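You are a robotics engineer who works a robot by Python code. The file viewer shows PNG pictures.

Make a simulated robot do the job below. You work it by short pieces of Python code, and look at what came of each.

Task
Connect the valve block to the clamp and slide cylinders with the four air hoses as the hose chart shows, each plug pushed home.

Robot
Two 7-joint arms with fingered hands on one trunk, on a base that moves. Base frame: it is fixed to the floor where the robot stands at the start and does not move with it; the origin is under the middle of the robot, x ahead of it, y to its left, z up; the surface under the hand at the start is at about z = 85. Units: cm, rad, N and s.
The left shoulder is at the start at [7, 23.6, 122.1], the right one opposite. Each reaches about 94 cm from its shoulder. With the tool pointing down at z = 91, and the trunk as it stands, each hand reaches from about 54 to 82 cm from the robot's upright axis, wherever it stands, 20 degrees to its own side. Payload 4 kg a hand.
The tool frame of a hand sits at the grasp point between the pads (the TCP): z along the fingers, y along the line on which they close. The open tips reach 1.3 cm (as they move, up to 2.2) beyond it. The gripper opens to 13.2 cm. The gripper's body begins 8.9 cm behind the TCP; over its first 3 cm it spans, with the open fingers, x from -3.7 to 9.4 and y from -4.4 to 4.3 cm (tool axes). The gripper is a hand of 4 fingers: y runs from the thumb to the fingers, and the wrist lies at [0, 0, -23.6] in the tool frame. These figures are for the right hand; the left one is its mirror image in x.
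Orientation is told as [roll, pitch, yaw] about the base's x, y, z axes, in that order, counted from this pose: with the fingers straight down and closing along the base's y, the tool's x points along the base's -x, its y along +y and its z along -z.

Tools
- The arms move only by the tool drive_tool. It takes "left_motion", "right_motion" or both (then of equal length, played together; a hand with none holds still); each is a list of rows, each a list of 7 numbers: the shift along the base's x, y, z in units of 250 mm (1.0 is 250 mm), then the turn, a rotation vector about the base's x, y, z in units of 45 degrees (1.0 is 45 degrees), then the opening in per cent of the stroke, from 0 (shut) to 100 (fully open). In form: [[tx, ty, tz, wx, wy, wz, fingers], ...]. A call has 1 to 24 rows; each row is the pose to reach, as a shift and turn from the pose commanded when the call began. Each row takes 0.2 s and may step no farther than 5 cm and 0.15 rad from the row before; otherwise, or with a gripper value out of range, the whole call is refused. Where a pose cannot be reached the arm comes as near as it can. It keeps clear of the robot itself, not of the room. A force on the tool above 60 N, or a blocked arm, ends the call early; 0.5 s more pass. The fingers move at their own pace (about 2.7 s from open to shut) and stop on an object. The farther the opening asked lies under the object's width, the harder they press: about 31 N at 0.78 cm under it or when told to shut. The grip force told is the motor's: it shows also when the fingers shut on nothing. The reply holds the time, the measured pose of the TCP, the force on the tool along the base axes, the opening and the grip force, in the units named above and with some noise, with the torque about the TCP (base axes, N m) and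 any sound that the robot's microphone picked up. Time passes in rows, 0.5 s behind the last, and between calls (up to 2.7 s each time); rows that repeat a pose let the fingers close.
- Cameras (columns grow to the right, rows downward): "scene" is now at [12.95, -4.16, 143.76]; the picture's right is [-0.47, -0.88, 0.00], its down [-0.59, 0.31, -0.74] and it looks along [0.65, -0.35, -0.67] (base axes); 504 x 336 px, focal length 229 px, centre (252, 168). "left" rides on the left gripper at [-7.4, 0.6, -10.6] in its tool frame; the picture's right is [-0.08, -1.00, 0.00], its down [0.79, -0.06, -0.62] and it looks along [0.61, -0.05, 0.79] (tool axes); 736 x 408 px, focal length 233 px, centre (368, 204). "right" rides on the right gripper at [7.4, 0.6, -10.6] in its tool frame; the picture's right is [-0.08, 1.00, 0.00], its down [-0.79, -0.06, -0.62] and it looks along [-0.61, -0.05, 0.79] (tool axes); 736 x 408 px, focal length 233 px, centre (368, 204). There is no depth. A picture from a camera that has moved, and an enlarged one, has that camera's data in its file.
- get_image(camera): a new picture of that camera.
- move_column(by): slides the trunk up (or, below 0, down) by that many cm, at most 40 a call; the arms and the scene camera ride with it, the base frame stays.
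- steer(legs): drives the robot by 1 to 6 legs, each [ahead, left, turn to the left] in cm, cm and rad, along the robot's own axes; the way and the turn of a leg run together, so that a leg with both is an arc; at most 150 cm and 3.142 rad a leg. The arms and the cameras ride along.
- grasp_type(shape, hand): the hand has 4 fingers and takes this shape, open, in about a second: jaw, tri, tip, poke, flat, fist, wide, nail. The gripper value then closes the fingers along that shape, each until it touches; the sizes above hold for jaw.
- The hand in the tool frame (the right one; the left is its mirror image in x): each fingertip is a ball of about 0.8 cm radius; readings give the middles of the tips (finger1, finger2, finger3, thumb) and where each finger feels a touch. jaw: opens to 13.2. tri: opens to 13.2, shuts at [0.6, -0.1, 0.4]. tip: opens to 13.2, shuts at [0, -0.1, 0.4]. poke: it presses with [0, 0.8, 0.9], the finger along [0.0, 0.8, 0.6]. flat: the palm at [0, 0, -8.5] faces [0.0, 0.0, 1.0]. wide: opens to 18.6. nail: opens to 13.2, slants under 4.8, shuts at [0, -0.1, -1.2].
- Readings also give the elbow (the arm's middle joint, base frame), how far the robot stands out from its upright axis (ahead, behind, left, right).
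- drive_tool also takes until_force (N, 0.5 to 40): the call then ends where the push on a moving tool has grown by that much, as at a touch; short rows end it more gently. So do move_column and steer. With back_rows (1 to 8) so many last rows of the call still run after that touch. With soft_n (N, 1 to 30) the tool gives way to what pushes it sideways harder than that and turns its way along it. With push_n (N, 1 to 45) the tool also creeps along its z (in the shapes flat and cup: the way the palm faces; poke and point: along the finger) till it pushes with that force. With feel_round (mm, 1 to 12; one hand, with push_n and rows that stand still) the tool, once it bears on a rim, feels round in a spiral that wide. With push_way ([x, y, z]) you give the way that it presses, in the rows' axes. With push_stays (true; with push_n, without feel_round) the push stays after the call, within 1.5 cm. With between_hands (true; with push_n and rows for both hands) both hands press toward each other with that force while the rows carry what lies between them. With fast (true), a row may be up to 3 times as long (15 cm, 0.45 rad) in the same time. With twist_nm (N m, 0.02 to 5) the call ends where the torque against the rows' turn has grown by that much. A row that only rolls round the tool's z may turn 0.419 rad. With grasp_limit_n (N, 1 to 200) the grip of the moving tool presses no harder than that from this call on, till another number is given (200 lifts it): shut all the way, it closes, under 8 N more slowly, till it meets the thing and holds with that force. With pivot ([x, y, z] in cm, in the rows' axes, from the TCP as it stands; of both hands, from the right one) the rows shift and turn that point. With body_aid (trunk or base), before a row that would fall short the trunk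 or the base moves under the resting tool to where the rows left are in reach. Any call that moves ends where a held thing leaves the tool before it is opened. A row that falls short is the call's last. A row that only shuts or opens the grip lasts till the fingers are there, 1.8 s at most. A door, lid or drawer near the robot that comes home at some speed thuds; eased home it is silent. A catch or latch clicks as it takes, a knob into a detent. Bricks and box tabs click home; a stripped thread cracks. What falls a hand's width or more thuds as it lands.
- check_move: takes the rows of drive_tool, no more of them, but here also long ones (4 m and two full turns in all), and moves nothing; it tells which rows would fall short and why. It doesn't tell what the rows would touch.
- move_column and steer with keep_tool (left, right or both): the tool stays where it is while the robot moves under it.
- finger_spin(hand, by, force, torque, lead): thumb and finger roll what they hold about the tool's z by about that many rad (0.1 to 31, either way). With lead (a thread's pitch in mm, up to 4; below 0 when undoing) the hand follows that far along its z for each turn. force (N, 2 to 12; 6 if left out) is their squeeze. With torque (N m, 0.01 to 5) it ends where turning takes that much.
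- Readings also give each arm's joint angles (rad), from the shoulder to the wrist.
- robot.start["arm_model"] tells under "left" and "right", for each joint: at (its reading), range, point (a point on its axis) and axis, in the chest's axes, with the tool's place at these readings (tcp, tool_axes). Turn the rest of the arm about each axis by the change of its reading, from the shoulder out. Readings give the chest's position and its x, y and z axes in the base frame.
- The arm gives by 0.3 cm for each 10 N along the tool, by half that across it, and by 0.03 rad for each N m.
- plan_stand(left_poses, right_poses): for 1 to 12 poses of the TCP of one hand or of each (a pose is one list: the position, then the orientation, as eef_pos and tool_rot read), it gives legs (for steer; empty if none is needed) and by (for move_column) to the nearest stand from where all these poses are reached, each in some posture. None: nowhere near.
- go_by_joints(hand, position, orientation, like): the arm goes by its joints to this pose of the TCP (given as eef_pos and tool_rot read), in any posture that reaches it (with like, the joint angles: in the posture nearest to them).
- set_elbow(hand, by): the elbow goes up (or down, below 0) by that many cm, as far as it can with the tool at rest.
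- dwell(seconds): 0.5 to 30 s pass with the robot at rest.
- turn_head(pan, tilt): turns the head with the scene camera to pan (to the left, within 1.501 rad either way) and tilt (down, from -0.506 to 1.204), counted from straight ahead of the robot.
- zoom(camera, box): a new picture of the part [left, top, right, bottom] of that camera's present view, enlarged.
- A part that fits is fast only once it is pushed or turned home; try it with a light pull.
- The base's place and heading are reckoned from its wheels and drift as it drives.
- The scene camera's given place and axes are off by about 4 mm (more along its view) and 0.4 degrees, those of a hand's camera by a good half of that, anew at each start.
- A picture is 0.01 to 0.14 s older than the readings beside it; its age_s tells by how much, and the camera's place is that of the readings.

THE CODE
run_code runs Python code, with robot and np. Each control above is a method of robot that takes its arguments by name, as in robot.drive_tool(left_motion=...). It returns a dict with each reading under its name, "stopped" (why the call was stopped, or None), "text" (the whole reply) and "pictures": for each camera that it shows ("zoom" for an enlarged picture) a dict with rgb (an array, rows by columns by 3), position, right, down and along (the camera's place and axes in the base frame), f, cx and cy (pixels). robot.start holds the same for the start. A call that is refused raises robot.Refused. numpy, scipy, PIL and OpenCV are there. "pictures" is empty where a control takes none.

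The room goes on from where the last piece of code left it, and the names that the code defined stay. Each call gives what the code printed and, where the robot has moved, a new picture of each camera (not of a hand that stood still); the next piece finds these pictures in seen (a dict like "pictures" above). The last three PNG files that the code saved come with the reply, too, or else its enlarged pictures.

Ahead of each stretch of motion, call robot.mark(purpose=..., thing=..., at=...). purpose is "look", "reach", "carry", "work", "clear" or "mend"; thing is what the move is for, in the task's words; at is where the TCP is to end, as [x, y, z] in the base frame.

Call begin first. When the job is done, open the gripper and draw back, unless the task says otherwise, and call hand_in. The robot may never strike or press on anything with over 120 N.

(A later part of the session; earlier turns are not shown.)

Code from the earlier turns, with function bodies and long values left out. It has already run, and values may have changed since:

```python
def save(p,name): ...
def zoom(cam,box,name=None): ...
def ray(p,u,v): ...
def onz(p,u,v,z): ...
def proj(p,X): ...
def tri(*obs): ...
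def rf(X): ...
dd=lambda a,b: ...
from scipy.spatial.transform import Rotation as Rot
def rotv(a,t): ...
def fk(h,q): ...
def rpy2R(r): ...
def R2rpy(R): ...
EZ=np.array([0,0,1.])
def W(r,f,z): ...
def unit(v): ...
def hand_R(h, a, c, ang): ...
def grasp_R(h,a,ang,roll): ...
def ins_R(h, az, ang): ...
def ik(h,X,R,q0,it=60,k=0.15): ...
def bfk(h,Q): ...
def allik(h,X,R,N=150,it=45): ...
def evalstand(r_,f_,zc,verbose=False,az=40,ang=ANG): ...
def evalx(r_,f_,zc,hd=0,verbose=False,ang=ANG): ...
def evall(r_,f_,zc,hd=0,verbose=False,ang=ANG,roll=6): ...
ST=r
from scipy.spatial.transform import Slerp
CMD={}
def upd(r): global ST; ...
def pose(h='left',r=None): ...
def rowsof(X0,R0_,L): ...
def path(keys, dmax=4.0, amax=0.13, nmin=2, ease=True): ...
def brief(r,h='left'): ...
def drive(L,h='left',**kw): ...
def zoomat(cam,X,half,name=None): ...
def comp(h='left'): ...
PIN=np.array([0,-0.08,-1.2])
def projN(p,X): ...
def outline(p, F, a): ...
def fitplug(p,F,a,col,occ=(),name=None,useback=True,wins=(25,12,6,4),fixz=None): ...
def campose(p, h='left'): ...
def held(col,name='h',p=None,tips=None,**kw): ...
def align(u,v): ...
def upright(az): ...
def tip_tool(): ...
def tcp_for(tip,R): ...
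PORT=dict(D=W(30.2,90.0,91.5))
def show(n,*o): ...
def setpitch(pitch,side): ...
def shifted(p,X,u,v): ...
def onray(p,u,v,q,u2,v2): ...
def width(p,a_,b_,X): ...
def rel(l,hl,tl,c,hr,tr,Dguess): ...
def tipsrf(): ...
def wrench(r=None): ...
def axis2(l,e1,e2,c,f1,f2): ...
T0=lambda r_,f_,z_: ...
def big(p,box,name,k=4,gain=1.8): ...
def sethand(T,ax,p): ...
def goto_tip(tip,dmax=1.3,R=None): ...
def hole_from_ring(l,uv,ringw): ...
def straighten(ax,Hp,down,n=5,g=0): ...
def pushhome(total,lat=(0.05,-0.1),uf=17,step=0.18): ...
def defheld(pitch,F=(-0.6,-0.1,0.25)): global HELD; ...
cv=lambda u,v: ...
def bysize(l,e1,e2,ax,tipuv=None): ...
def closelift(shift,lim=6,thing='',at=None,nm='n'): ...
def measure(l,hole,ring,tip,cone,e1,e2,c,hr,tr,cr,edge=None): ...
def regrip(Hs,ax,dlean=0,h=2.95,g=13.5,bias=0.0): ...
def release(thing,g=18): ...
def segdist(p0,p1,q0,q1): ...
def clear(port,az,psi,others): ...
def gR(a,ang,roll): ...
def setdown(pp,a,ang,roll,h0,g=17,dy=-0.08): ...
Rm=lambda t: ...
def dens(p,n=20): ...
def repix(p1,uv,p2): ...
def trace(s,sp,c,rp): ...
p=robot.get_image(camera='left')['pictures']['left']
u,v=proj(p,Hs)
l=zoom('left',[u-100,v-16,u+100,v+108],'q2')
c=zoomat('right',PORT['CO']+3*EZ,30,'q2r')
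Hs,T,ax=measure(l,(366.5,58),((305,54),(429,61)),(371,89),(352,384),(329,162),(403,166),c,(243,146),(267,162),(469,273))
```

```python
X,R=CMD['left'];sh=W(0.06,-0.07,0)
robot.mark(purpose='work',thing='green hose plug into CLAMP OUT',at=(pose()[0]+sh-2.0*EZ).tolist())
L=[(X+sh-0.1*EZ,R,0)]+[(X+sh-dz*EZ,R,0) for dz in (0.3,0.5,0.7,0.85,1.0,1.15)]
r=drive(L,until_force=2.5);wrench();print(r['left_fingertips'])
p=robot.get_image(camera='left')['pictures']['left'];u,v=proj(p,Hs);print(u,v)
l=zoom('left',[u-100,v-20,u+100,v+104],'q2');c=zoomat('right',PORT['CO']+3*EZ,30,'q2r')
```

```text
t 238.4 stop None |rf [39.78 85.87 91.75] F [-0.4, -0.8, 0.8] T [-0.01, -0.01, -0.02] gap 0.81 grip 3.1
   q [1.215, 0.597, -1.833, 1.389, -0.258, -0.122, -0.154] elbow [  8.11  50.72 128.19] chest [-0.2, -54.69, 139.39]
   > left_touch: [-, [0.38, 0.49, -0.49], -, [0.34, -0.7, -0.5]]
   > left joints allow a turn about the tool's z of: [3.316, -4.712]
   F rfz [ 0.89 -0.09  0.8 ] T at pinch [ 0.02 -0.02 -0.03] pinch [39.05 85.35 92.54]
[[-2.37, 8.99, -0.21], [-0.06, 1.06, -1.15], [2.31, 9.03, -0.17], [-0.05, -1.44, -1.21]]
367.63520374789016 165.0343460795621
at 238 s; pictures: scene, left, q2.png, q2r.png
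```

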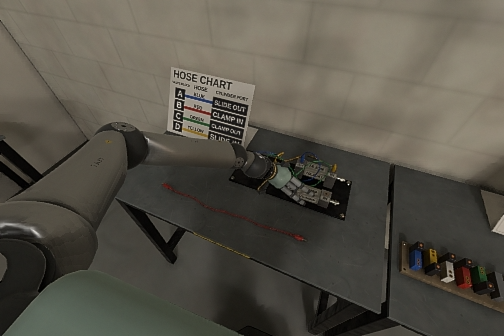

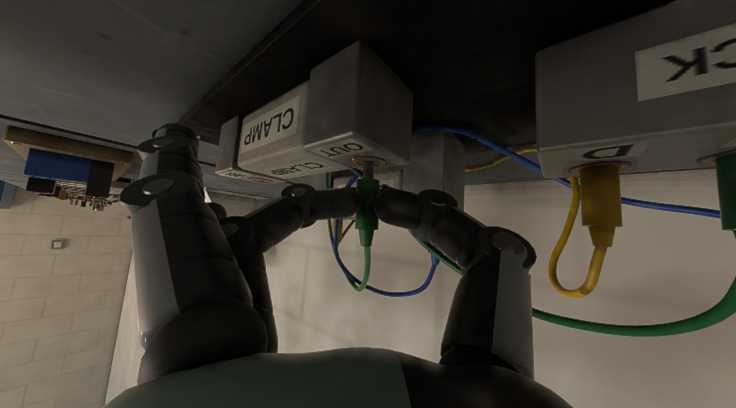

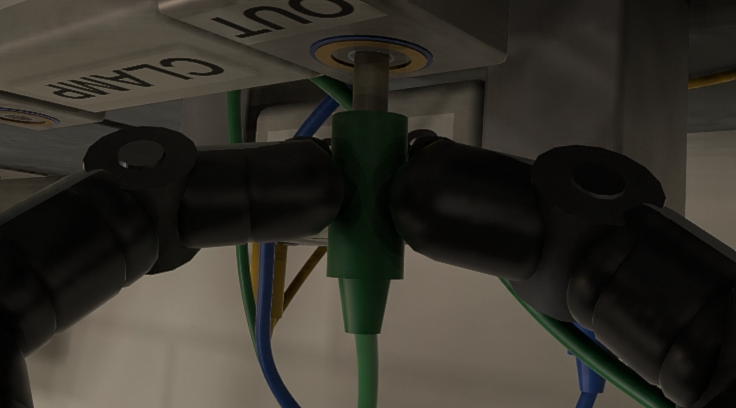

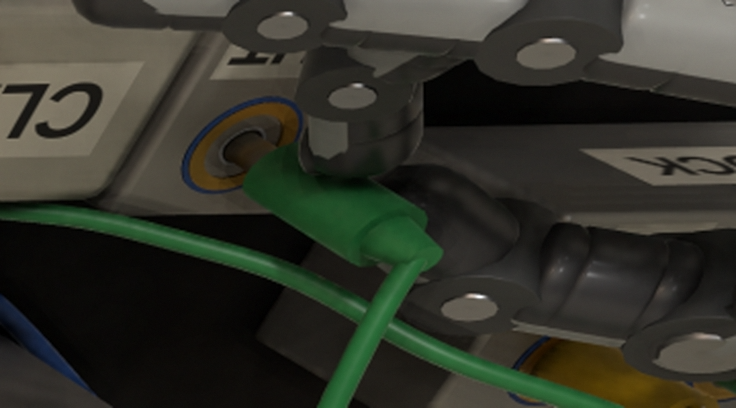

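```python
ax=axis2(l,(371,55),(362,333),c,(243,146),(426,254))
L=regrip(Hs,ax,0,h=2.85,bias=0.05)
r=drive(L);print(r['left_fingertips'])
p=robot.get_image(camera='left')['pictures']['left'];u,v=proj(p,Hs);print(u,v)
l=zoom('left',[u-100,v-20,u+100,v+104],'q2');c=zoomat('right',PORT['CO']+3*EZ,30,'q2r');wrench()
```

```text
up axis rfz [-0.013, 0.042, 0.999] tilt 2.5096805148330685
pinch move [0.64 0.72 0.57]
t 240.5 stop None |rf [40.36 86.69 92.4 ] F [0.1, 0.0, 0.0] T [0.01, -0.01, 0.01] gap 1.75 grip 0.0
   q [1.223, 0.576, -1.824, 1.37, -0.276, -0.119, -0.145] elbow [  8.62  50.99 128.24] chest [-0.19, -54.69, 139.39]
   > left joints allow a turn about the tool's z of: [3.316, -4.712]
[[-2.29, 9.68, -0.78], [0.0, 1.77, -1.11], [2.34, 9.94, -0.88], [-0.08, -1.87, -1.26]]
371.79049004811344 146.26637607884328
   F rfz [-0.04  0.09  0.  ] T at pinch [0.01 0.01 0.01] pinch [39.74 86.08 93.2 ]
at 241 s; pictures: scene, left, q2.png, q2r.png
```

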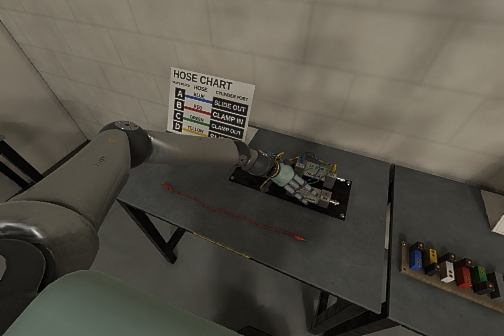

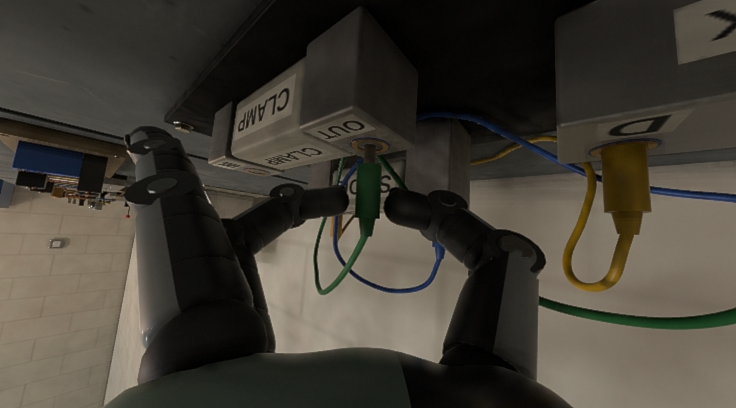

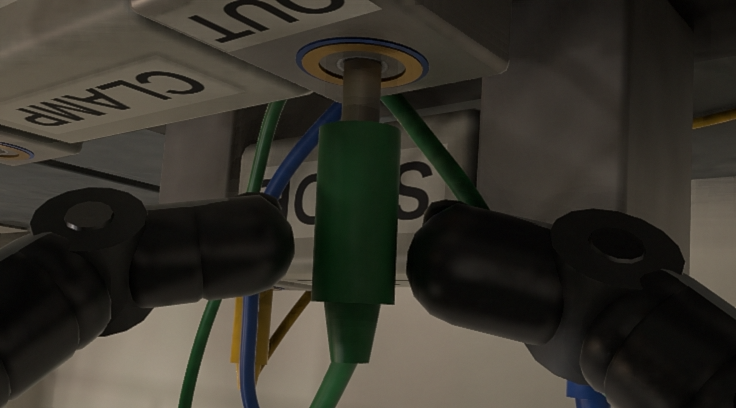

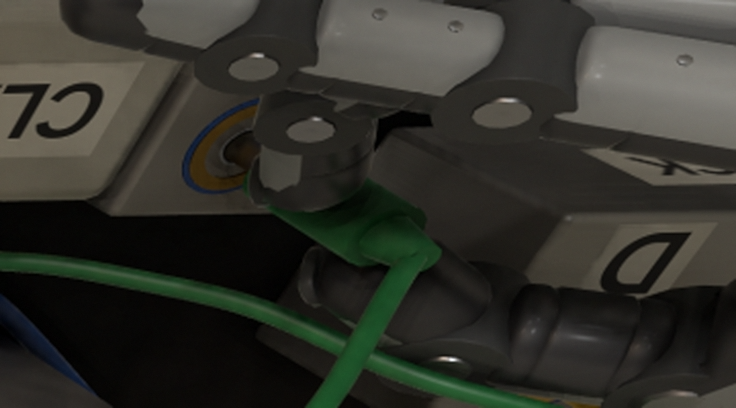

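```python
X,R=CMD['left']
r=drive([(X,R,0),(X,R,0)],grasp_limit_n=28);print(r['left_fingertips']);wrench()
p=robot.get_image(camera='left')['pictures']['left'];u,v=proj(p,Hs)
l=zoom('left',[u-100,v-20,u+100,v+104],'q2');c=zoomat('right',PORT['CO']+3*EZ,30,'q2r')
```

```text
t 241.9 stop None |rf [40.39 86.68 92.38] F [-0.9, -1.2, 0.3] T [-0.03, 0.01, -0.01] gap 0.74 grip 27.8
   q [1.223, 0.576, -1.824, 1.37, -0.274, -0.119, -0.145] elbow [  8.91  51.38 128.24] chest [-0.19, -54.7, 139.39]
   > left_touch: [-, [-0.14, 0.61, -1.33], -, [0.02, -0.68, -1.4]]
   > left joints allow a turn about the tool's z of: [3.316, -4.712]
[[-2.29, 8.98, -0.2], [0.04, 1.02, -1.14], [2.41, 8.98, -0.21], [-0.02, -1.28, -1.45]]
   F rfz [0.   0.04 0.27] T at pinch [ 0.   -0.03 -0.01] pinch [39.67 86.09 93.29]
at 242 s; pictures: scene, left, q2.png, q2r.png
```

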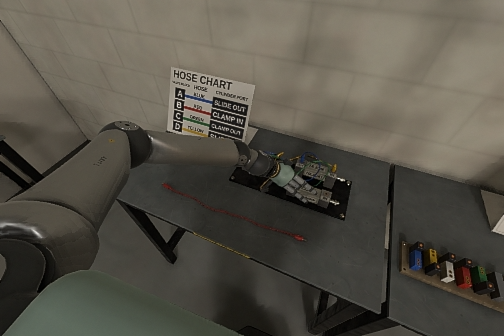

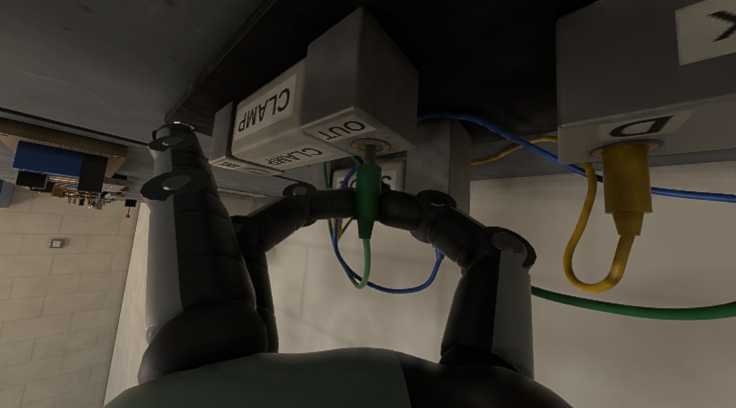

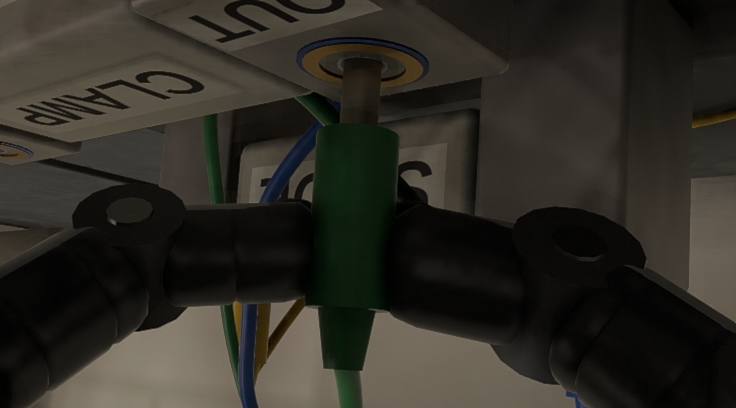

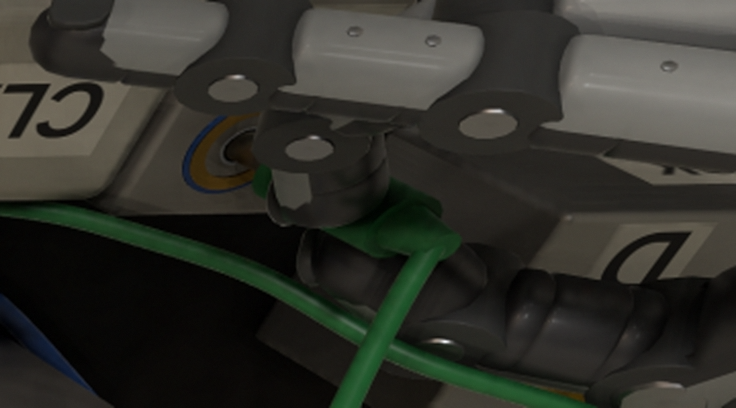

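```python
ax=axis2(l,(362,63),(343,369),c,(243,146),(446,243))
```

```text
up axis rfz [-0.031, -0.022, 0.999] tilt 2.1643747862341103
at 242 s; pictures: none, as the robot has not moved
```

```python
r=drive(straighten(ax,Hs-0.2*EZ,0.4,4),until_force=8);wrench()
r=pushhome(1.9,lat=(0.05,-0.08),uf=16)
p=robot.get_image(camera='left')['pictures']['left'];u,v=proj(p,Hs)
l=zoom('left',[u-100,v-24,u+100,v+100],'q2');c=zoomat('right',PORT['CO']+3*EZ,30,'q2r')
```

```text
t 243.1 stop None |rf [40.35 86.77 92.08] F [-0.8, 0.4, 3.9] T [-0.01, 0.02, 0.01] gap 0.71 grip 27.9
   q [1.237, 0.553, -1.829, 1.356, -0.318, -0.136, -0.134] elbow [  9.48  51.64 128.58] chest [-0.22, -54.81, 139.43]
   > left_touch: [-, [-0.02, 0.69, -1.2], -, [0.0, -0.6, -1.32]]
   > left joints allow a turn about the tool's z of: [3.316, -4.712]
   F rfz [-0.09 -0.89  3.9 ] T at pinch [-0.   -0.04  0.  ] pinch [39.68 86.19 93.03]
t 245.4 stop None |rf [40.56 86.9  90.94] F [1.1, 0.4, 13.4] T [0.07, 0.08, -0.01] gap 0.89 grip 27.7
   q [1.213, 0.538, -1.829, 1.321, -0.293, -0.127, -0.15] elbow [ 10.01  51.55 127.52] chest [-0.41, -54.69, 139.3]
   > left_touch: [-, [-0.06, 0.62, -1.5], -, [-0.12, -0.63, -1.52]]
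   > left joints allow a turn about the tool's z of: [3.316, -4.712]
   > heard: snap
   F rfz [-0.76  0.89 13.4 ] T at pinch [-0.   -0.05  0.  ] pinch [39.84 86.26 91.99]
[ 0.21  0.13 -1.14] [array([46.02, 79.86, 89.36]), array([40.74, 85.6 , 91.85]), array([48.01, 82.8 , 92.37]), array([38.93, 86.92, 92.13])]
at 246 s; pictures: scene, left, q2.png, q2r.png
```

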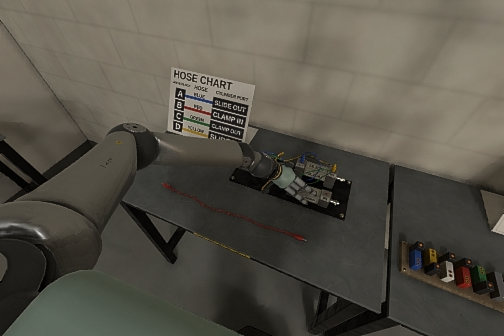

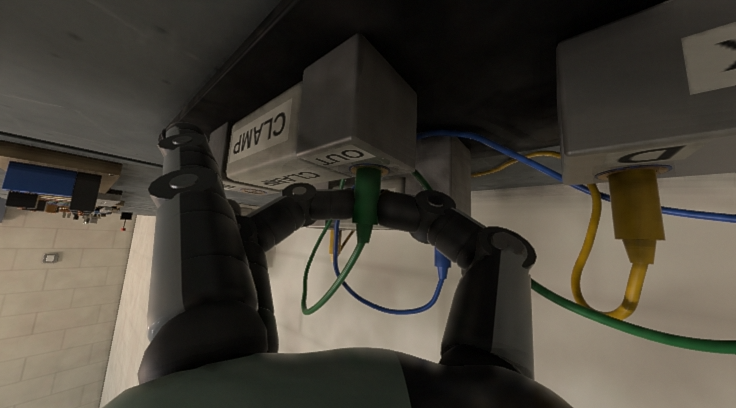

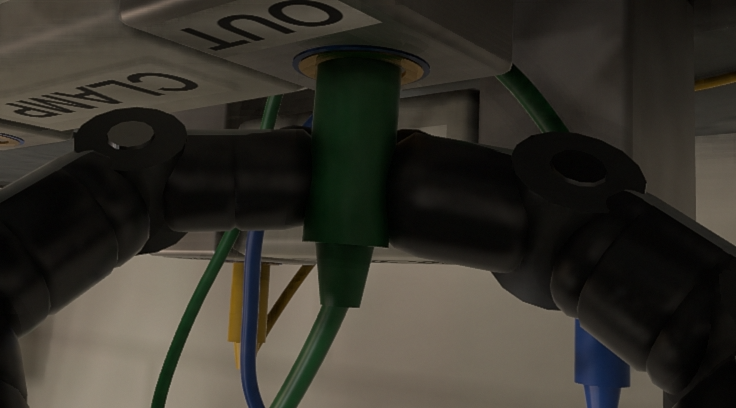

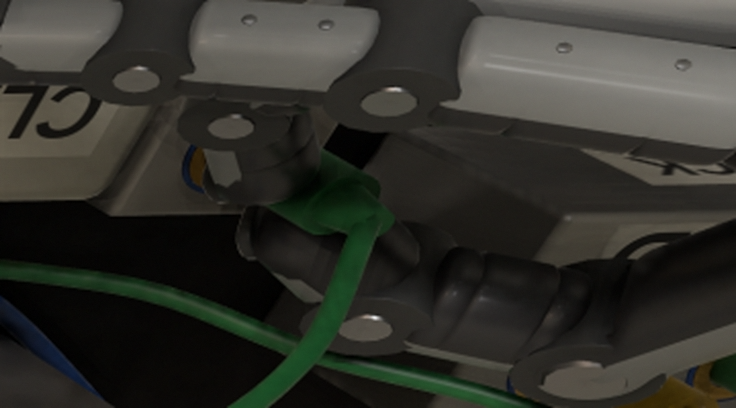

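```python
r=release('green hose plug in CLAMP OUT')
s=zoom('scene',[140,150,260,270],'s1');c=zoomat('right',W(25,75,86),200,'q2r');s2=zoomat('scene',W(-7,66.5,85.6),36,'s2')
```

```text
t 247.9 stop None |rf [38.6  84.65 97.49] F [-0.1, 0.0, -0.5] T [-0.02, 0.02, -0.01] gap 2.41 grip 0.2
   q [1.33, 0.684, -1.815, 1.569, -0.398, -0.187, -0.08] elbow [  5.91  49.96 131.44] chest [-0.05, -54.75, 139.19]
   > left joints allow a turn about the tool's z of: [3.316, -4.363]
at 248 s; pictures: scene, left, s1.png, q2r.png, s2.png
```

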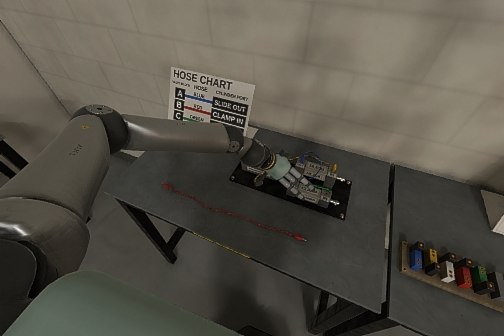

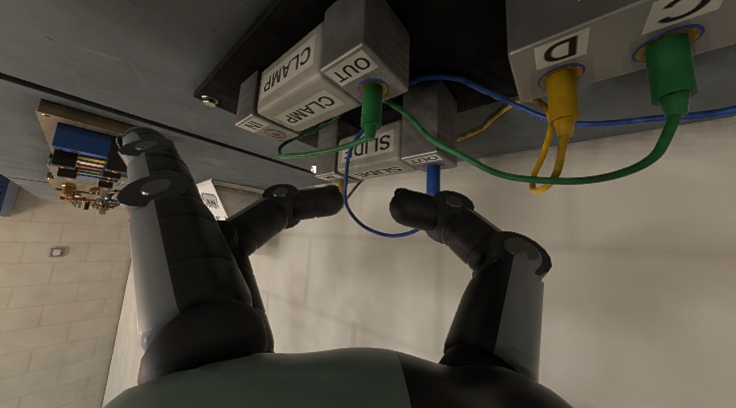

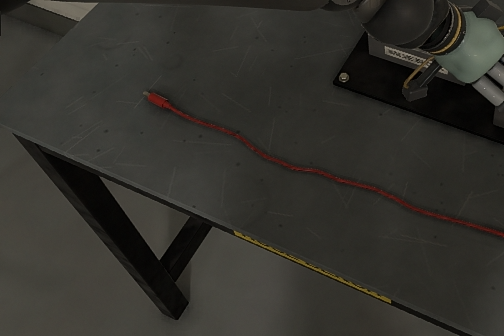

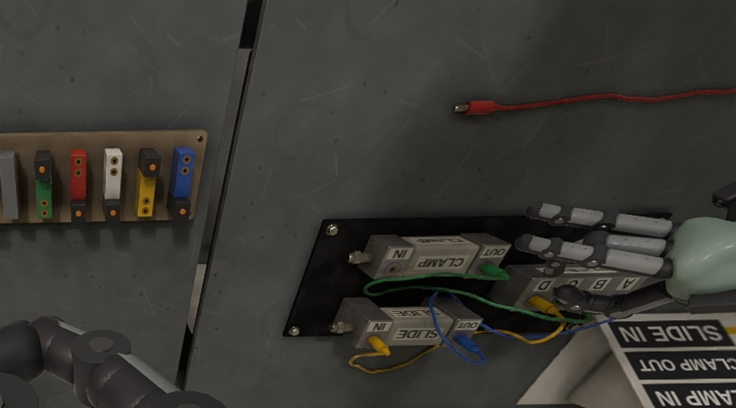

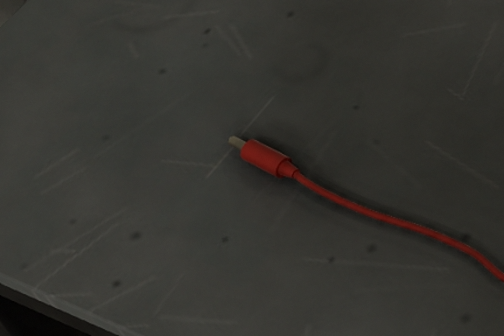

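```python
t1=onz(s2,232,140,85.6);c1=onz(s2,297,175,85.6);print(rf(t1),rf(c1),np.linalg.norm(t1-c1),rf(unit(t1-c1)))
print('edge',rf(onz(s2,0,278,84.95)),rf(onz(s2,130,334,84.95)),'corner',rf(onz(s,5,125,84.95)))
print([rf(onz(s2,*k,85.2)) for k in ((330,197),(400,222),(460,245),(503,277))])
a=unit(t1-c1);pp=W(-7.9,66.5,85.6)
Rg=gR(a,40,7);Xa,Ra=CMD['left']
Xpre=pp-Rg@PIN-3.0*Rg[:,2]+2.5*EZ
print('rot',np.degrees(Rot.from_matrix(Rg@Ra.T).magnitude()))
sl=Slerp([0,1],Rot.from_matrix([Ra,Rg]))
keys=[(Xa,Ra,18),(W(34,78,101),sl(0.12).as_matrix(),18),(W(12,69,100),sl(0.65).as_matrix(),18),(Xpre,Rg,17)]
L=path(keys,3.6,0.14);print(len(L))
for X,R,g in L[::2]+[L[-1]]:
    print(rf(X),'thumb',rf(X+R@np.array([0,-5.5,-4.4])),'s1',rf(X+R@np.array([-2.3,10.2,-1.2])),'s3',rf(X+R@np.array([2.3,10.2,-1.2])),'cam',rf(X+R@np.array([-7.4,.6,-10.6])),'wr',rf(X+R@np.array([0,0,-23.6])))
print(robot.check_move(left_motion=rowsof(Xa,Ra,L))['text'])
```

```text
[-9.35 67.66 85.6 ] [-4.33 67.17 85.6 ] 5.040027123297313 [-1.   0.1  0. ]
edge [-15.29  55.11  84.95] [-6.38 55.29 84.95] corner [-24.12  55.31  84.95]
[array([-1.94, 66.88, 85.2 ]), array([ 2.69, 67.1 , 85.2 ]), array([ 6.63, 67.2 , 85.2 ]), array([ 9.94, 66.41, 85.2 ])]
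rot 107.71059189070219
17
[38.01 83.42 98.6 ] thumb [ 32.02  85.01 101.94] s1 [43.75 74.63 97.86] s3 [ 46.12  77.12 100.91] cam [ 29.9  73.8 101.6] wr [ 27.45  71.83 116.24]
[ 34.22  78.11 100.99] thumb [ 28.92  80.38 105.04] s1 [ 39.15  68.86 100.08] s3 [ 42.11  71.33 102.58] cam [ 25.98  69.38 105.8 ] wr [ 25.59  68.5  120.74]
[ 28.48  75.56 100.92] thumb [ 24.51  78.83 105.73] s1 [ 32.06  65.7  100.03] s3 [ 35.76  67.98 101.53] cam [ 20.67  68.4  108.36] wr [ 23.6   68.9  123.03]
[ 22.24  72.98 100.69] thumb [ 19.85  77.15 105.84] s1 [ 24.46  62.7  100.17] s3 [ 28.62  64.61 100.56] cam [ 15.64  67.57 110.42] wr [ 21.9   68.98 123.95]
[ 15.93  70.49 100.32] thumb [ 15.24  75.38 105.35] s1 [ 16.87  60.01 100.51] s3 [21.19 61.39 99.77] cam [ 11.2   66.87 111.8 ] wr [ 20.51  68.64 123.39]
[ 9.68 68.23 99.58] thumb [ 10.62  73.57 104.07] s1 [  9.56  57.77 100.72] s3 [13.73 58.54 98.94] cam [  7.25  66.21 112.12] wr [ 19.01  67.8  121.25]
[ 3.37 66.98 96.68] thumb [  5.6   72.51 100.43] s1 [ 2.54 56.7  98.79] s3 [ 6.36 56.9  96.23] cam [  3.16  66.16 109.6 ] wr [ 16.52  67.18 116.28]
[-2.39 66.53 92.6 ] thumb [ 0.88 72.08 95.46] s1 [-3.68 56.54 95.65] s3 [-0.34 56.21 92.5 ] cam [ -0.49  66.61 105.4 ] wr [ 13.84  66.84 109.73]
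[-6.52 66.43 89.26] thumb [-2.61 71.88 91.4 ] s1 [-8.02 56.71 93.02] s3 [-5.12 56.   89.52] cam [ -3.08  67.03 101.72] wr [ 11.65  66.53 104.31]
[-6.52 66.43 89.26] thumb [-2.61 71.88 91.4 ] s1 [-8.02 56.71 93.02] s3 [-5.12 56.   89.52] cam [ -3.08  67.03 101.72] wr [ 11.65  66.53 104.31]
every row is in reach
left fingertips at the last pose, as now bent (base frame): [[56.1, -12.2, 92.3], [62.3, -17.1, 89.9], [54.3, -14.6, 88.9], [65.9, -19.0, 89.5]]
at 248 s; pictures: scene
```

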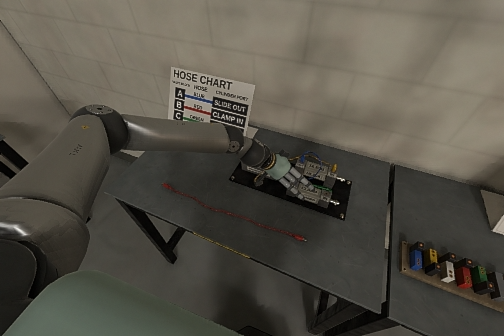

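```python
robot.mark(purpose='reach',thing='red hose, left plug',at=(pp-Rg@PIN).tolist())
r=drive(L)
l=zoomat('left',pp,110,'n1')
```

```text
t 252.4 stop None |rf [-6.58 66.11 88.88] F [0.3, 1.4, -0.1] T [0.01, -0.03, 0.0] gap 2.42 grip 0.0
   q [1.396, 0.576, -2.37, 1.246, -1.293, -0.543, -0.862] elbow [  8.33  52.17 132.26] chest [-0.22, -54.74, 139.45]
   > left joints allow a turn about the tool's z of: [2.094, -4.014]
at 252 s; pictures: scene, left, n1.png
```

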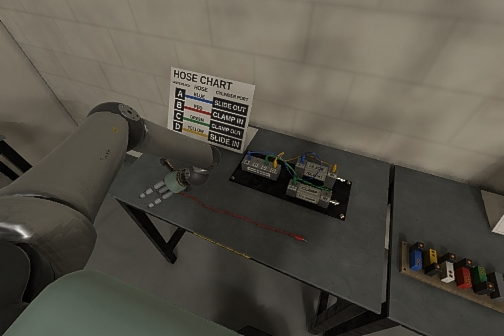

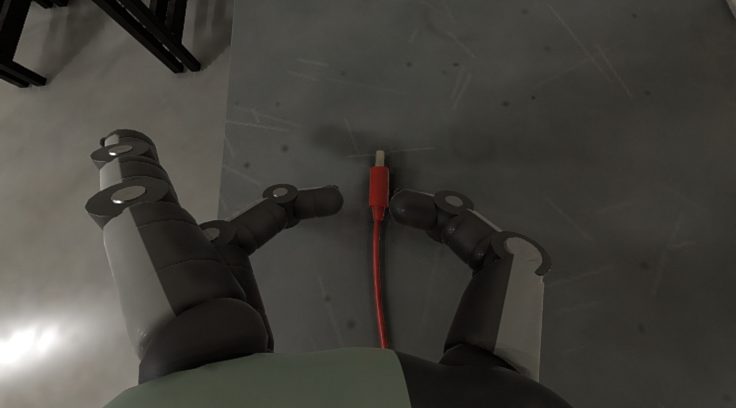

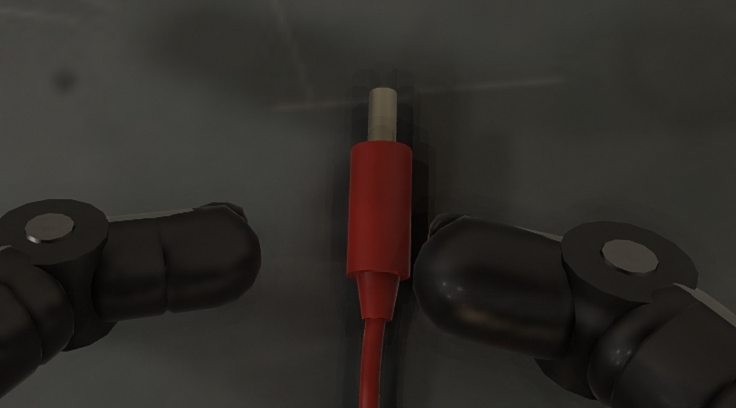

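```python
tp=onz(l,383,91,85.6);fr_=onz(l,381.5,147,85.6);bk=onz(l,378,275,85.6);cn=onz(l,377,319,85.6)
print(rf(tp),rf(fr_),rf(bk),rf(cn),np.linalg.norm(tp-cn),np.linalg.norm(fr_-bk),np.linalg.norm(onz(l,351,147,85.6)-onz(l,412,148,85.6)))
a=unit(tp-cn);print(rf(a));pp=fr_-1.6*a;print(rf(pp))
p=robot.get_image(camera='left')['pictures']['left']
print('edge',[rf(onz(p,*k,84.95)) for k in ((234,5),(226,120),(218,215))])
Rg=gR(a,40,7);Xg=pp+0.55*EZ-Rg@PIN
for t in ST['left_fingertips']: print(rf(Xg+Rg@np.array(t)))
print(rf(comp()))
```

```text
[-10.41  66.96  85.6 ] [-9.14 66.85 85.6 ] [-6.38 66.62 85.6 ] [-5.47 66.55 85.6 ] 4.9533368175022305 2.7694798733149835 1.2904589433284623
[-1.    0.08  0.  ]
[-7.54 66.72 85.6 ]
edge [array([-25.99,  54.52,  84.95]), array([-14.28,  54.8 ,  84.95]), array([-6.54, 54.88, 84.95])]
[-9.75 56.72 89.18]
[-7.81 64.78 86.3 ]
[-6.91 56.17 85.66]
[-7.29 68.66 85.97]
[0.06 0.32 0.38]
at 252 s; pictures: none, as the robot has not moved
```

```python
robot.mark(purpose='reach',thing='red hose, left plug',at=(pp-Rg@PIN).tolist())
r=setdown(pp,a,40,7,0.55)
l=zoomat('left',pp,85,'n2')
```

```text
t 253.6 stop None |rf [-8.36 66.78 85.58] F [0.5, 0.7, 1.6] T [0.01, 0.06, 0.02] gap 2.42 grip 0.1
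   q [1.257, 0.586, -2.231, 1.056, -1.22, -0.606, -1.031] elbow [  8.18  50.91 128.51] chest [-0.14, -54.68, 139.41]
   > left_touch: [-, -, [2.92, 10.18, -0.85], -]
   > left joints allow a turn about the tool's z of: [2.094, -6.283]
t 254.8 stop None |rf [-8.37 66.8  85.47] F [0.0, 0.2, 3.4] T [0.02, 0.15, 0.0] gap 2.36 grip 0.0
   q [1.253, 0.583, -2.231, 1.049, -1.218, -0.604, -1.037] elbow [  8.23  50.99 128.26] chest [-0.17, -54.69, 139.42]
   > left_touch: [-, -, [2.77, 10.27, -0.8], [0.57, -2.27, -0.37]]
   > left joints allow a turn about the tool's z of: [2.094, -6.283]
[array([-9.75, 56.88, 89.18]), array([-7.72, 64.94, 86.36]), array([-6.95, 56.18, 85.74]), array([-7.16, 68.82, 86.07])] [0.1  0.1  0.09]
at 255 s; pictures: scene, left, n2.png
```

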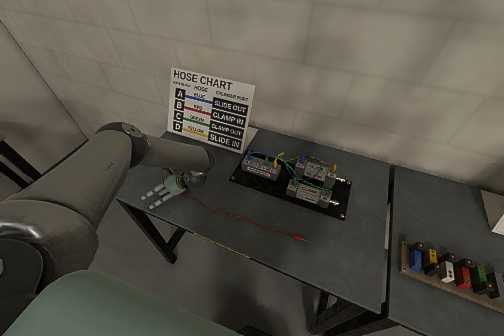

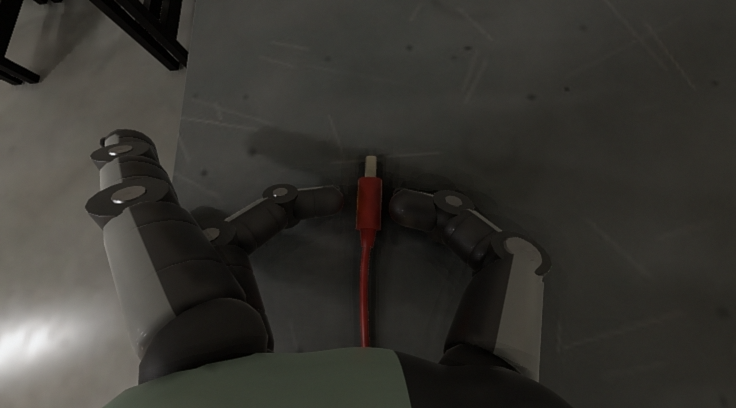

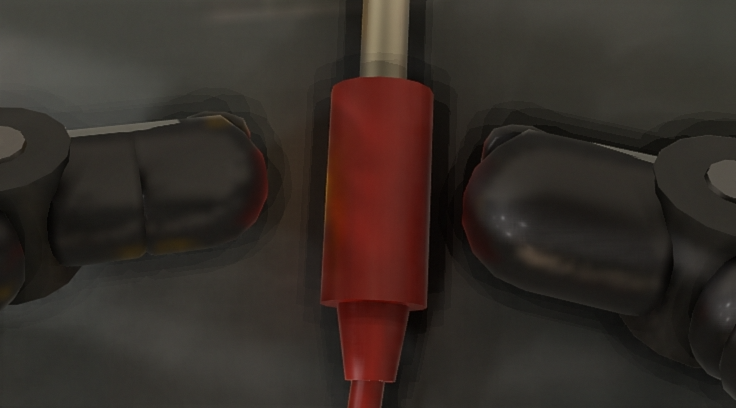

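```python
X,R=CMD['left']
r=drive([(X,R,12),(X,R,0),(X,R,0)],grasp_limit_n=7,push_n=4,push_way=[0,0,-1]);print(r['left_fingertips'],tipsrf())
t=np.array(r['left_fingertips']);sep=t[1,1]-t[3,1];print(sep)
Xm,Rm=pose();pc=Rm.T@(pp-Xm);print(pc)
if sep>2.15:
    a2=unit(W(-1,-0.11,0));pp2=W(-6.8,61.4,85.62)
    Ru=gR(a2,40,7);R2=gR(a2,39,3)
    robot.mark(purpose='carry',thing='red hose plug, to the table edge for a firm grip',at=(pp2-R2@pc).tolist())
    X,R=CMD['left'];off=W(0,0.1,0.25)
    L=[(X+0.7*EZ,R,0)]+path([(X+0.7*EZ,R,0),(X+W(0.1,-0.6,1.6),R,0),(pp2+W(0,0.3,1.4)-Ru@pc+off,Ru,0),(pp2+0.1*EZ-R2@pc+off,R2,0)],1.2,0.07,ease=False)
    r=drive(L);print(r['left_fingertips'],tipsrf())
    l=zoomat('left',pp2,110,'n2')
```

```text
t 256.5 stop None |rf [-8.58 66.87 85.4 ] F [-0.6, -0.4, 3.2] T [0.03, 0.35, 0.07] gap 0.83 grip 7.0
   q [1.251, 0.583, -2.231, 1.044, -1.216, -0.6, -1.04] elbow [  8.11  50.7  128.11] chest [-0.17, -54.7, 139.41]
   > left_touch: [-, [0.06, 0.52, -0.85], [2.88, 10.21, -0.9], [0.18, -0.62, -0.97]]
   > left joints allow a turn about the tool's z of: [2.094, -6.283]
[[-2.3, 10.02, -1.05], [-0.07, 1.03, -1.1], [2.33, 10.26, -1.21], [-0.04, -1.37, -1.22]] [array([-10.12,  57.3 ,  88.98]), array([-7.87, 65.87, 86.27]), array([-7.09, 56.38, 85.59]), array([-7.55, 68.24, 86.05])]
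2.4000000000000004
[ 0.53  0.08 -0.93]
t 258.6 stop None |rf [-7.63 61.24 85.75] F [0.0, 1.0, 0.0] T [-0.02, 0.02, 0.01] gap 0.72 grip 2.4
   q [1.225, 0.634, -2.164, 1.141, -1.379, -0.611, -0.738] elbow [  6.8   49.51 127.86] chest [-0.16, -54.64, 139.41]
   > left_touch: [-, [0.17, 0.49, -0.96], -, [0.26, -0.73, -0.97]]
   > left joints allow a turn about the tool's z of: [2.269, -3.84]
[[-2.31, 8.85, -0.24], [-0.07, 1.03, -1.1], [2.24, 8.96, -0.28], [-0.04, -1.37, -1.22]] [array([-7.89, 52.4 , 88.1 ]), array([-6.71, 60.34, 86.55]), array([-4.98, 52.46, 84.6 ]), array([-6.87, 62.74, 86.49])]
at 259 s; pictures: scene, left, n2.png
```

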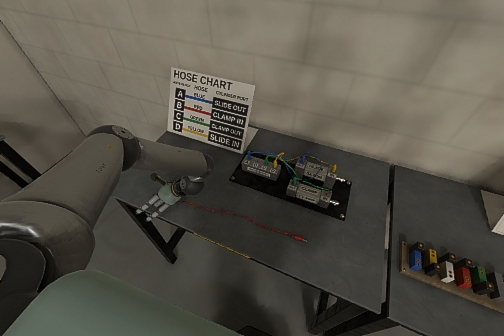

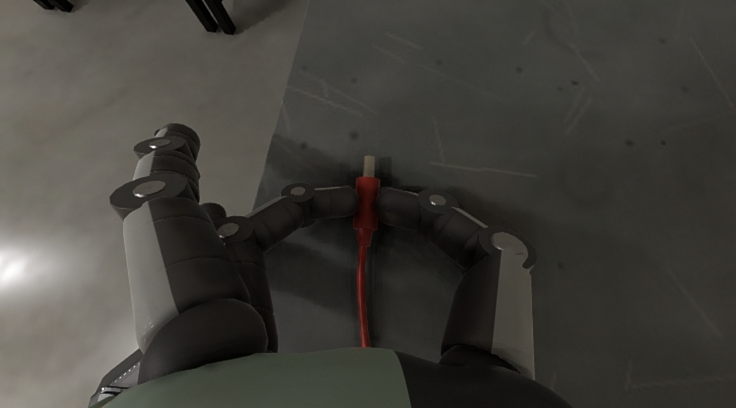

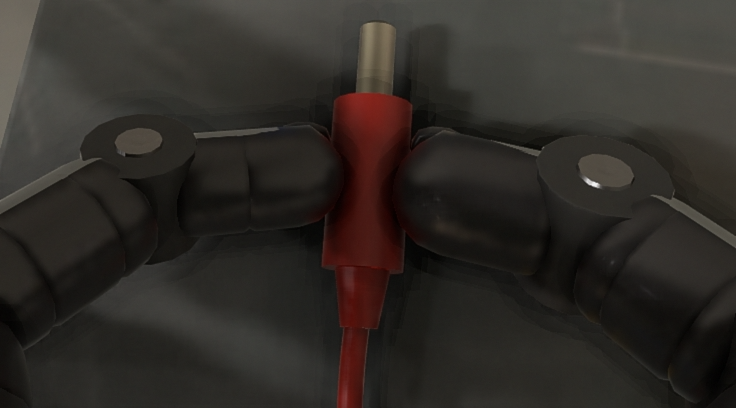

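```python
X,R=CMD['left'];Xm,Rm=pose();off=X-Xm;pcur=Xm+Rm@pc;print(rf(pcur))
pp=pcur.copy();pp[2]=85.6
R3=gR(a2,39,-1);X3=pp+0.45*EZ-R3@PIN-0.08*R3[:,1]
robot.mark(purpose='reach',thing='red hose, left plug (firm pinch)',at=X3.tolist())
Rh=Slerp([0,1],Rot.from_matrix([R,R3]))(0.6).as_matrix()
r=drive([(X-0.35*EZ,R,0),(X-0.35*EZ,R,13.5),(X3+off+0.1*EZ,Rh,13.5),(X3+off,R3,13.5)])
X,R=CMD['left']
r=drive([(X,R,13.5)]*3,push_n=4,push_way=[0,0,-1]);print(tipsrf(),rf(pose()[0]-X3))
l=zoomat('left',pp,85,'n2')
```

```text
[-6.58 61.29 85.93]
t 260.8 stop None |rf [-7.44 61.27 85.34] F [-0.3, 0.9, -0.8] T [-0.01, 0.03, -0.01] gap 1.75 grip 0.1
   q [1.216, 0.648, -2.164, 1.178, -1.358, -0.661, -0.67] elbow [  6.46  49.17 127.81] chest [-0.16, -54.65, 139.41]
   > left joints allow a turn about the tool's z of: [2.443, -3.84]
t 261.5 stop None |rf [-7.53 61.2  85.21] F [-0.6, 1.2, 4.3] T [-0.01, 0.03, 0.04] gap 1.83 grip 0.0
   q [1.211, 0.644, -2.164, 1.169, -1.354, -0.66, -0.674] elbow [  6.35  49.32 127.6 ] chest [-0.2, -54.65, 139.51]
   > left_touch: [-, [0.52, 1.19, -0.31], -, [0.58, -1.16, -0.43]]
   > left joints allow a turn about the tool's z of: [2.443, -3.84]
[array([-6.89, 51.06, 87.49]), array([-6.48, 59.6 , 85.95]), array([-3.92, 51.33, 83.95]), array([-6.73, 63.21, 86.09])] [-0.03 -0.   -0.08]
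at 262 s; pictures: scene, left, n2.png
```

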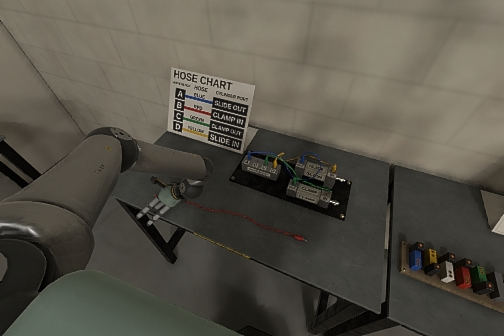

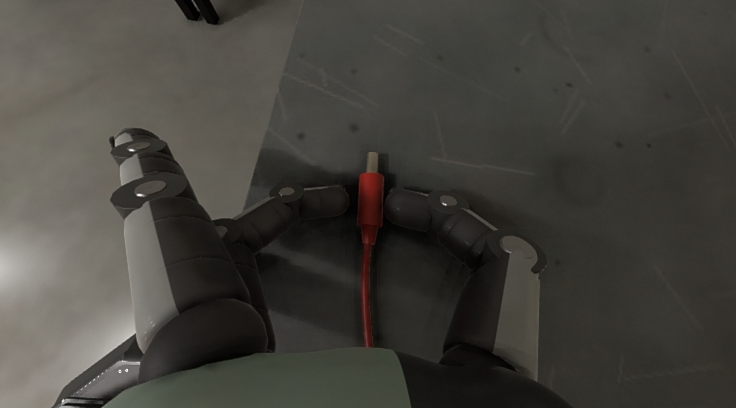

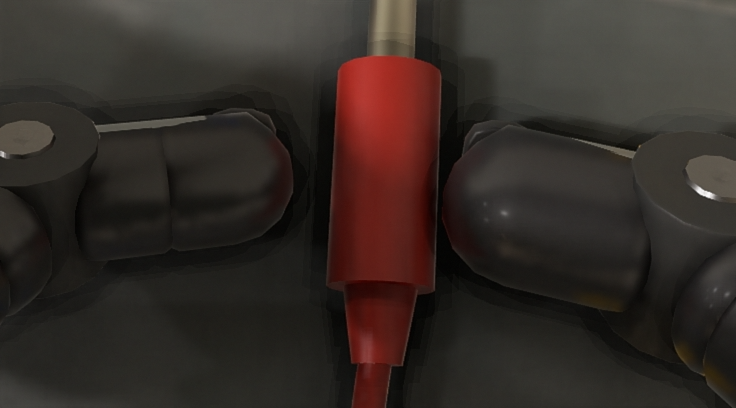

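```python
X,R=CMD['left'];X=X-0.12*R[:,1]
r=drive([(X,R,11),(X,R,0),(X,R,0)],grasp_limit_n=24,push_n=4,push_way=[0,0,-1]);print(r['left_fingertips'],tipsrf())
zoomat('left',pp,85,'n3')
t=np.array(r['left_fingertips']);sep=t[1,1]-t[3,1];print(sep)
if sep>2.1:
    X,R=CMD['left']
    robot.mark(purpose='carry',thing='red hose plug to port B',at=(PORT['B']+4*EZ).tolist())
    r=drive([(X+dz*EZ+W(dr,0,0),R,0) for dz,dr in ((0.7,0),(1.5,0.1),(2.7,0.3),(4.2,0.8))]);print(r['left_fingertips'])
    X,R=pose();zoomat('left',X+R@PIN,85,'n4')
```

```text
t 262.6 stop None |rf [-7.43 61.22 85.22] F [-1.9, -0.3, 4.3] T [-0.07, 0.12, -0.08] gap 0.87 grip 24.5
   q [1.211, 0.642, -2.164, 1.166, -1.353, -0.654, -0.682] elbow [  6.77  49.2  127.47] chest [-0.19, -54.57, 139.39]
   > left_touch: [-, [-0.16, 0.51, -0.73], [2.79, 6.99, -3.28], [0.03, -0.68, -0.76]]
   > left joints allow a turn about the tool's z of: [2.443, -3.84]
[[-2.27, 8.7, -0.09], [-0.08, 1.01, -1.21], [2.37, 9.36, -0.53], [-0.01, -1.43, -1.36]] [array([-7.78, 52.4 , 86.9 ]), array([-6.43, 60.31, 86.03]), array([-4.47, 52.17, 83.56]), array([-6.55, 62.75, 86.11])]
2.44
t 263.9 stop None |rf [-6.71 61.37 89.3 ] F [0.3, 0.4, 0.4] T [0.03, 0.01, 0.02] gap 0.81 grip 10.3
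   q [1.307, 0.691, -2.168, 1.319, -1.47, -0.654, -0.586] elbow [  5.03  49.47 130.35] chest [-0.15, -54.75, 139.28]
   > left_touch: [-, [0.03, 0.5, -0.91], -, [0.03, -0.68, -0.99]]
   > left joints allow a turn about the tool's z of: [2.443, -3.491]
[[-2.28, 7.71, 0.44], [-0.08, 1.01, -1.21], [2.27, 7.61, 0.36], [-0.01, -1.43, -1.36]]
at 264 s; pictures: scene, left, n3.png, n4.png
```

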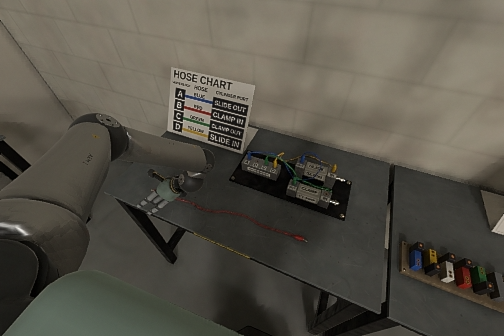

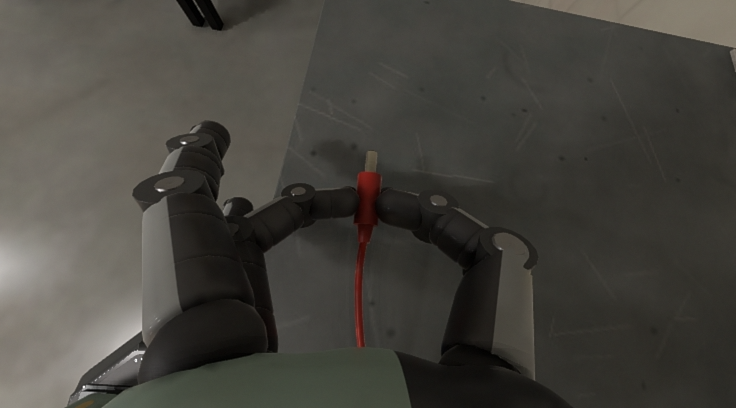

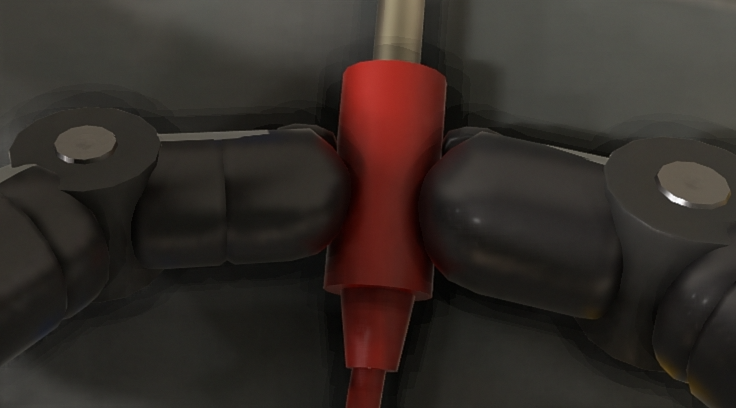

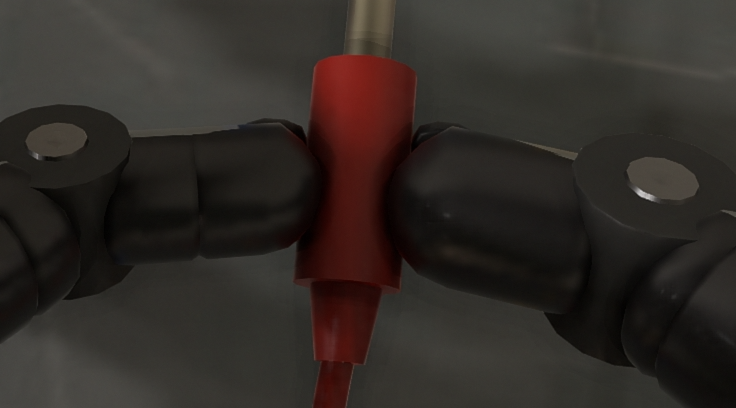

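```python
defheld(41,(-0.65,-0.15,0.2));Ri=upright(28);Xa,Ra=CMD['left']
print(clear(PORT['B'],28,41,['A','C','D']))
sl=Slerp([0,1],Rot.from_matrix([Ra,Ri]));print(np.degrees(Rot.from_matrix(Ri@Ra.T).magnitude()))
Xh=tcp_for(PORT['B']+2.4*EZ,Ri)+W(0,0,0.2);print(rf(Xh))
keys=[(Xa,Ra,0),(W(0,63.5,97),sl(0.35).as_matrix(),0),(W(12,70,102),sl(0.85).as_matrix(),0),(W(20.5,83,102.5),Ri,0),(Xh+W(0,-0.3,5),Ri,0),(Xh,Ri,0)]
L=path(keys,2.7,0.125);print(len(L))
for X,R,g in L[::3]+[L[-1]]:
    print(rf(X),'thumb',rf(X+R@np.array([0,-5.5,-4.4])),'s1',rf(X+R@np.array([-2.3,7.8,.4])),'cam',rf(X+R@np.array([-7.4,.6,-10.6])))
ck=robot.check_move(left_motion=rowsof(Xa,Ra,L[:24]))['text'];print(ck)
if len(L)<=24 and 'every row is in reach' in ck:
    robot.mark(purpose='carry',thing='red hose plug to port B',at=Xh.tolist())
    r=drive(L);print(r['left_fingertips'])
    l=zoom('left',[240,90,500,250],'q2');c=zoomat('right',PORT['B']+4*EZ,34,'q2r');s=zoom('scene',[215,135,365,285],'s1')
```

```text
[('A', np.float64(1.51), 'thM'), ('C', np.float64(1.74), 'fD'), ('D', np.float64(4.84), 's3')]
93.97919134778532
[22.73 90.74 95.04]
23
[-5.99 61.4  90.42] thumb [-3.46 67.19 93.53] s1 [-6.83 53.4  91.64] cam [ -3.07  60.85 103.01]
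[-1.74 62.85 95.63] thumb [-0.92 68.37 99.93] s1 [-2.28 54.73 95.76] cam [ -3.27  61.01 108.35]
[ 3.27 64.92 98.97] thumb [  2.11  69.95 103.76] s1 [ 3.4  56.82 98.18] cam [ -2.35  61.6  110.14]
[  8.88  68.02 101.38] thumb [  5.74  72.41 105.9 ] s1 [ 9.95 60.07 99.97] cam [  0.08  63.19 109.55]
[ 14.56  72.44 102.21] thumb [ 10.13  76.33 106.06] s1 [ 16.41  64.67 100.58] cam [  4.28  66.63 107.5 ]
[ 18.77  79.31 102.46] thumb [ 13.85  82.98 105.91] s1 [ 20.97  71.64 100.8 ] cam [  8.1   73.12 106.37]
[ 21.79  86.74 101.97] thumb [ 16.63  90.29 105.18] s1 [ 24.17  79.13 100.31] cam [ 10.97  80.37 105.12]
[22.73 90.72 96.39] thumb [17.57 94.28 99.6 ] s1 [25.11 83.11 94.73] cam [11.92 84.35 99.54]
[22.73 90.74 95.04] thumb [17.57 94.29 98.25] s1 [25.11 83.13 93.39] cam [11.92 84.37 98.2 ]
every row is in reach
left fingertips at the last pose, as now bent (base frame): [[69.2, -52.7, 93.2], [76.0, -52.5, 95.8], [69.9, -56.1, 96.2], [78.5, -52.1, 95.8]]
t 269.6 stop None |rf [22.52 90.84 94.79] F [0.4, 0.6, 0.0] T [0.01, -0.01, 0.01] gap 0.81 grip 10.8
   q [1.311, 0.503, -1.827, 0.639, -0.634, 0.71, -0.705] elbow [ 11.11  53.07 130.32] chest [-0.08, -54.68, 139.32]
   > left_touch: [-, [-0.03, 0.51, -0.81], -, [0.01, -0.71, -1.02]]
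   > left joints allow a turn about the tool's z of: [3.142, -4.014]
[[-2.28, 7.71, 0.44], [-0.08, 1.01, -1.21], [2.26, 7.65, 0.42], [-0.01, -1.43, -1.36]]
at 270 s; pictures: scene, left, q2.png, q2r.png, s1.png
```

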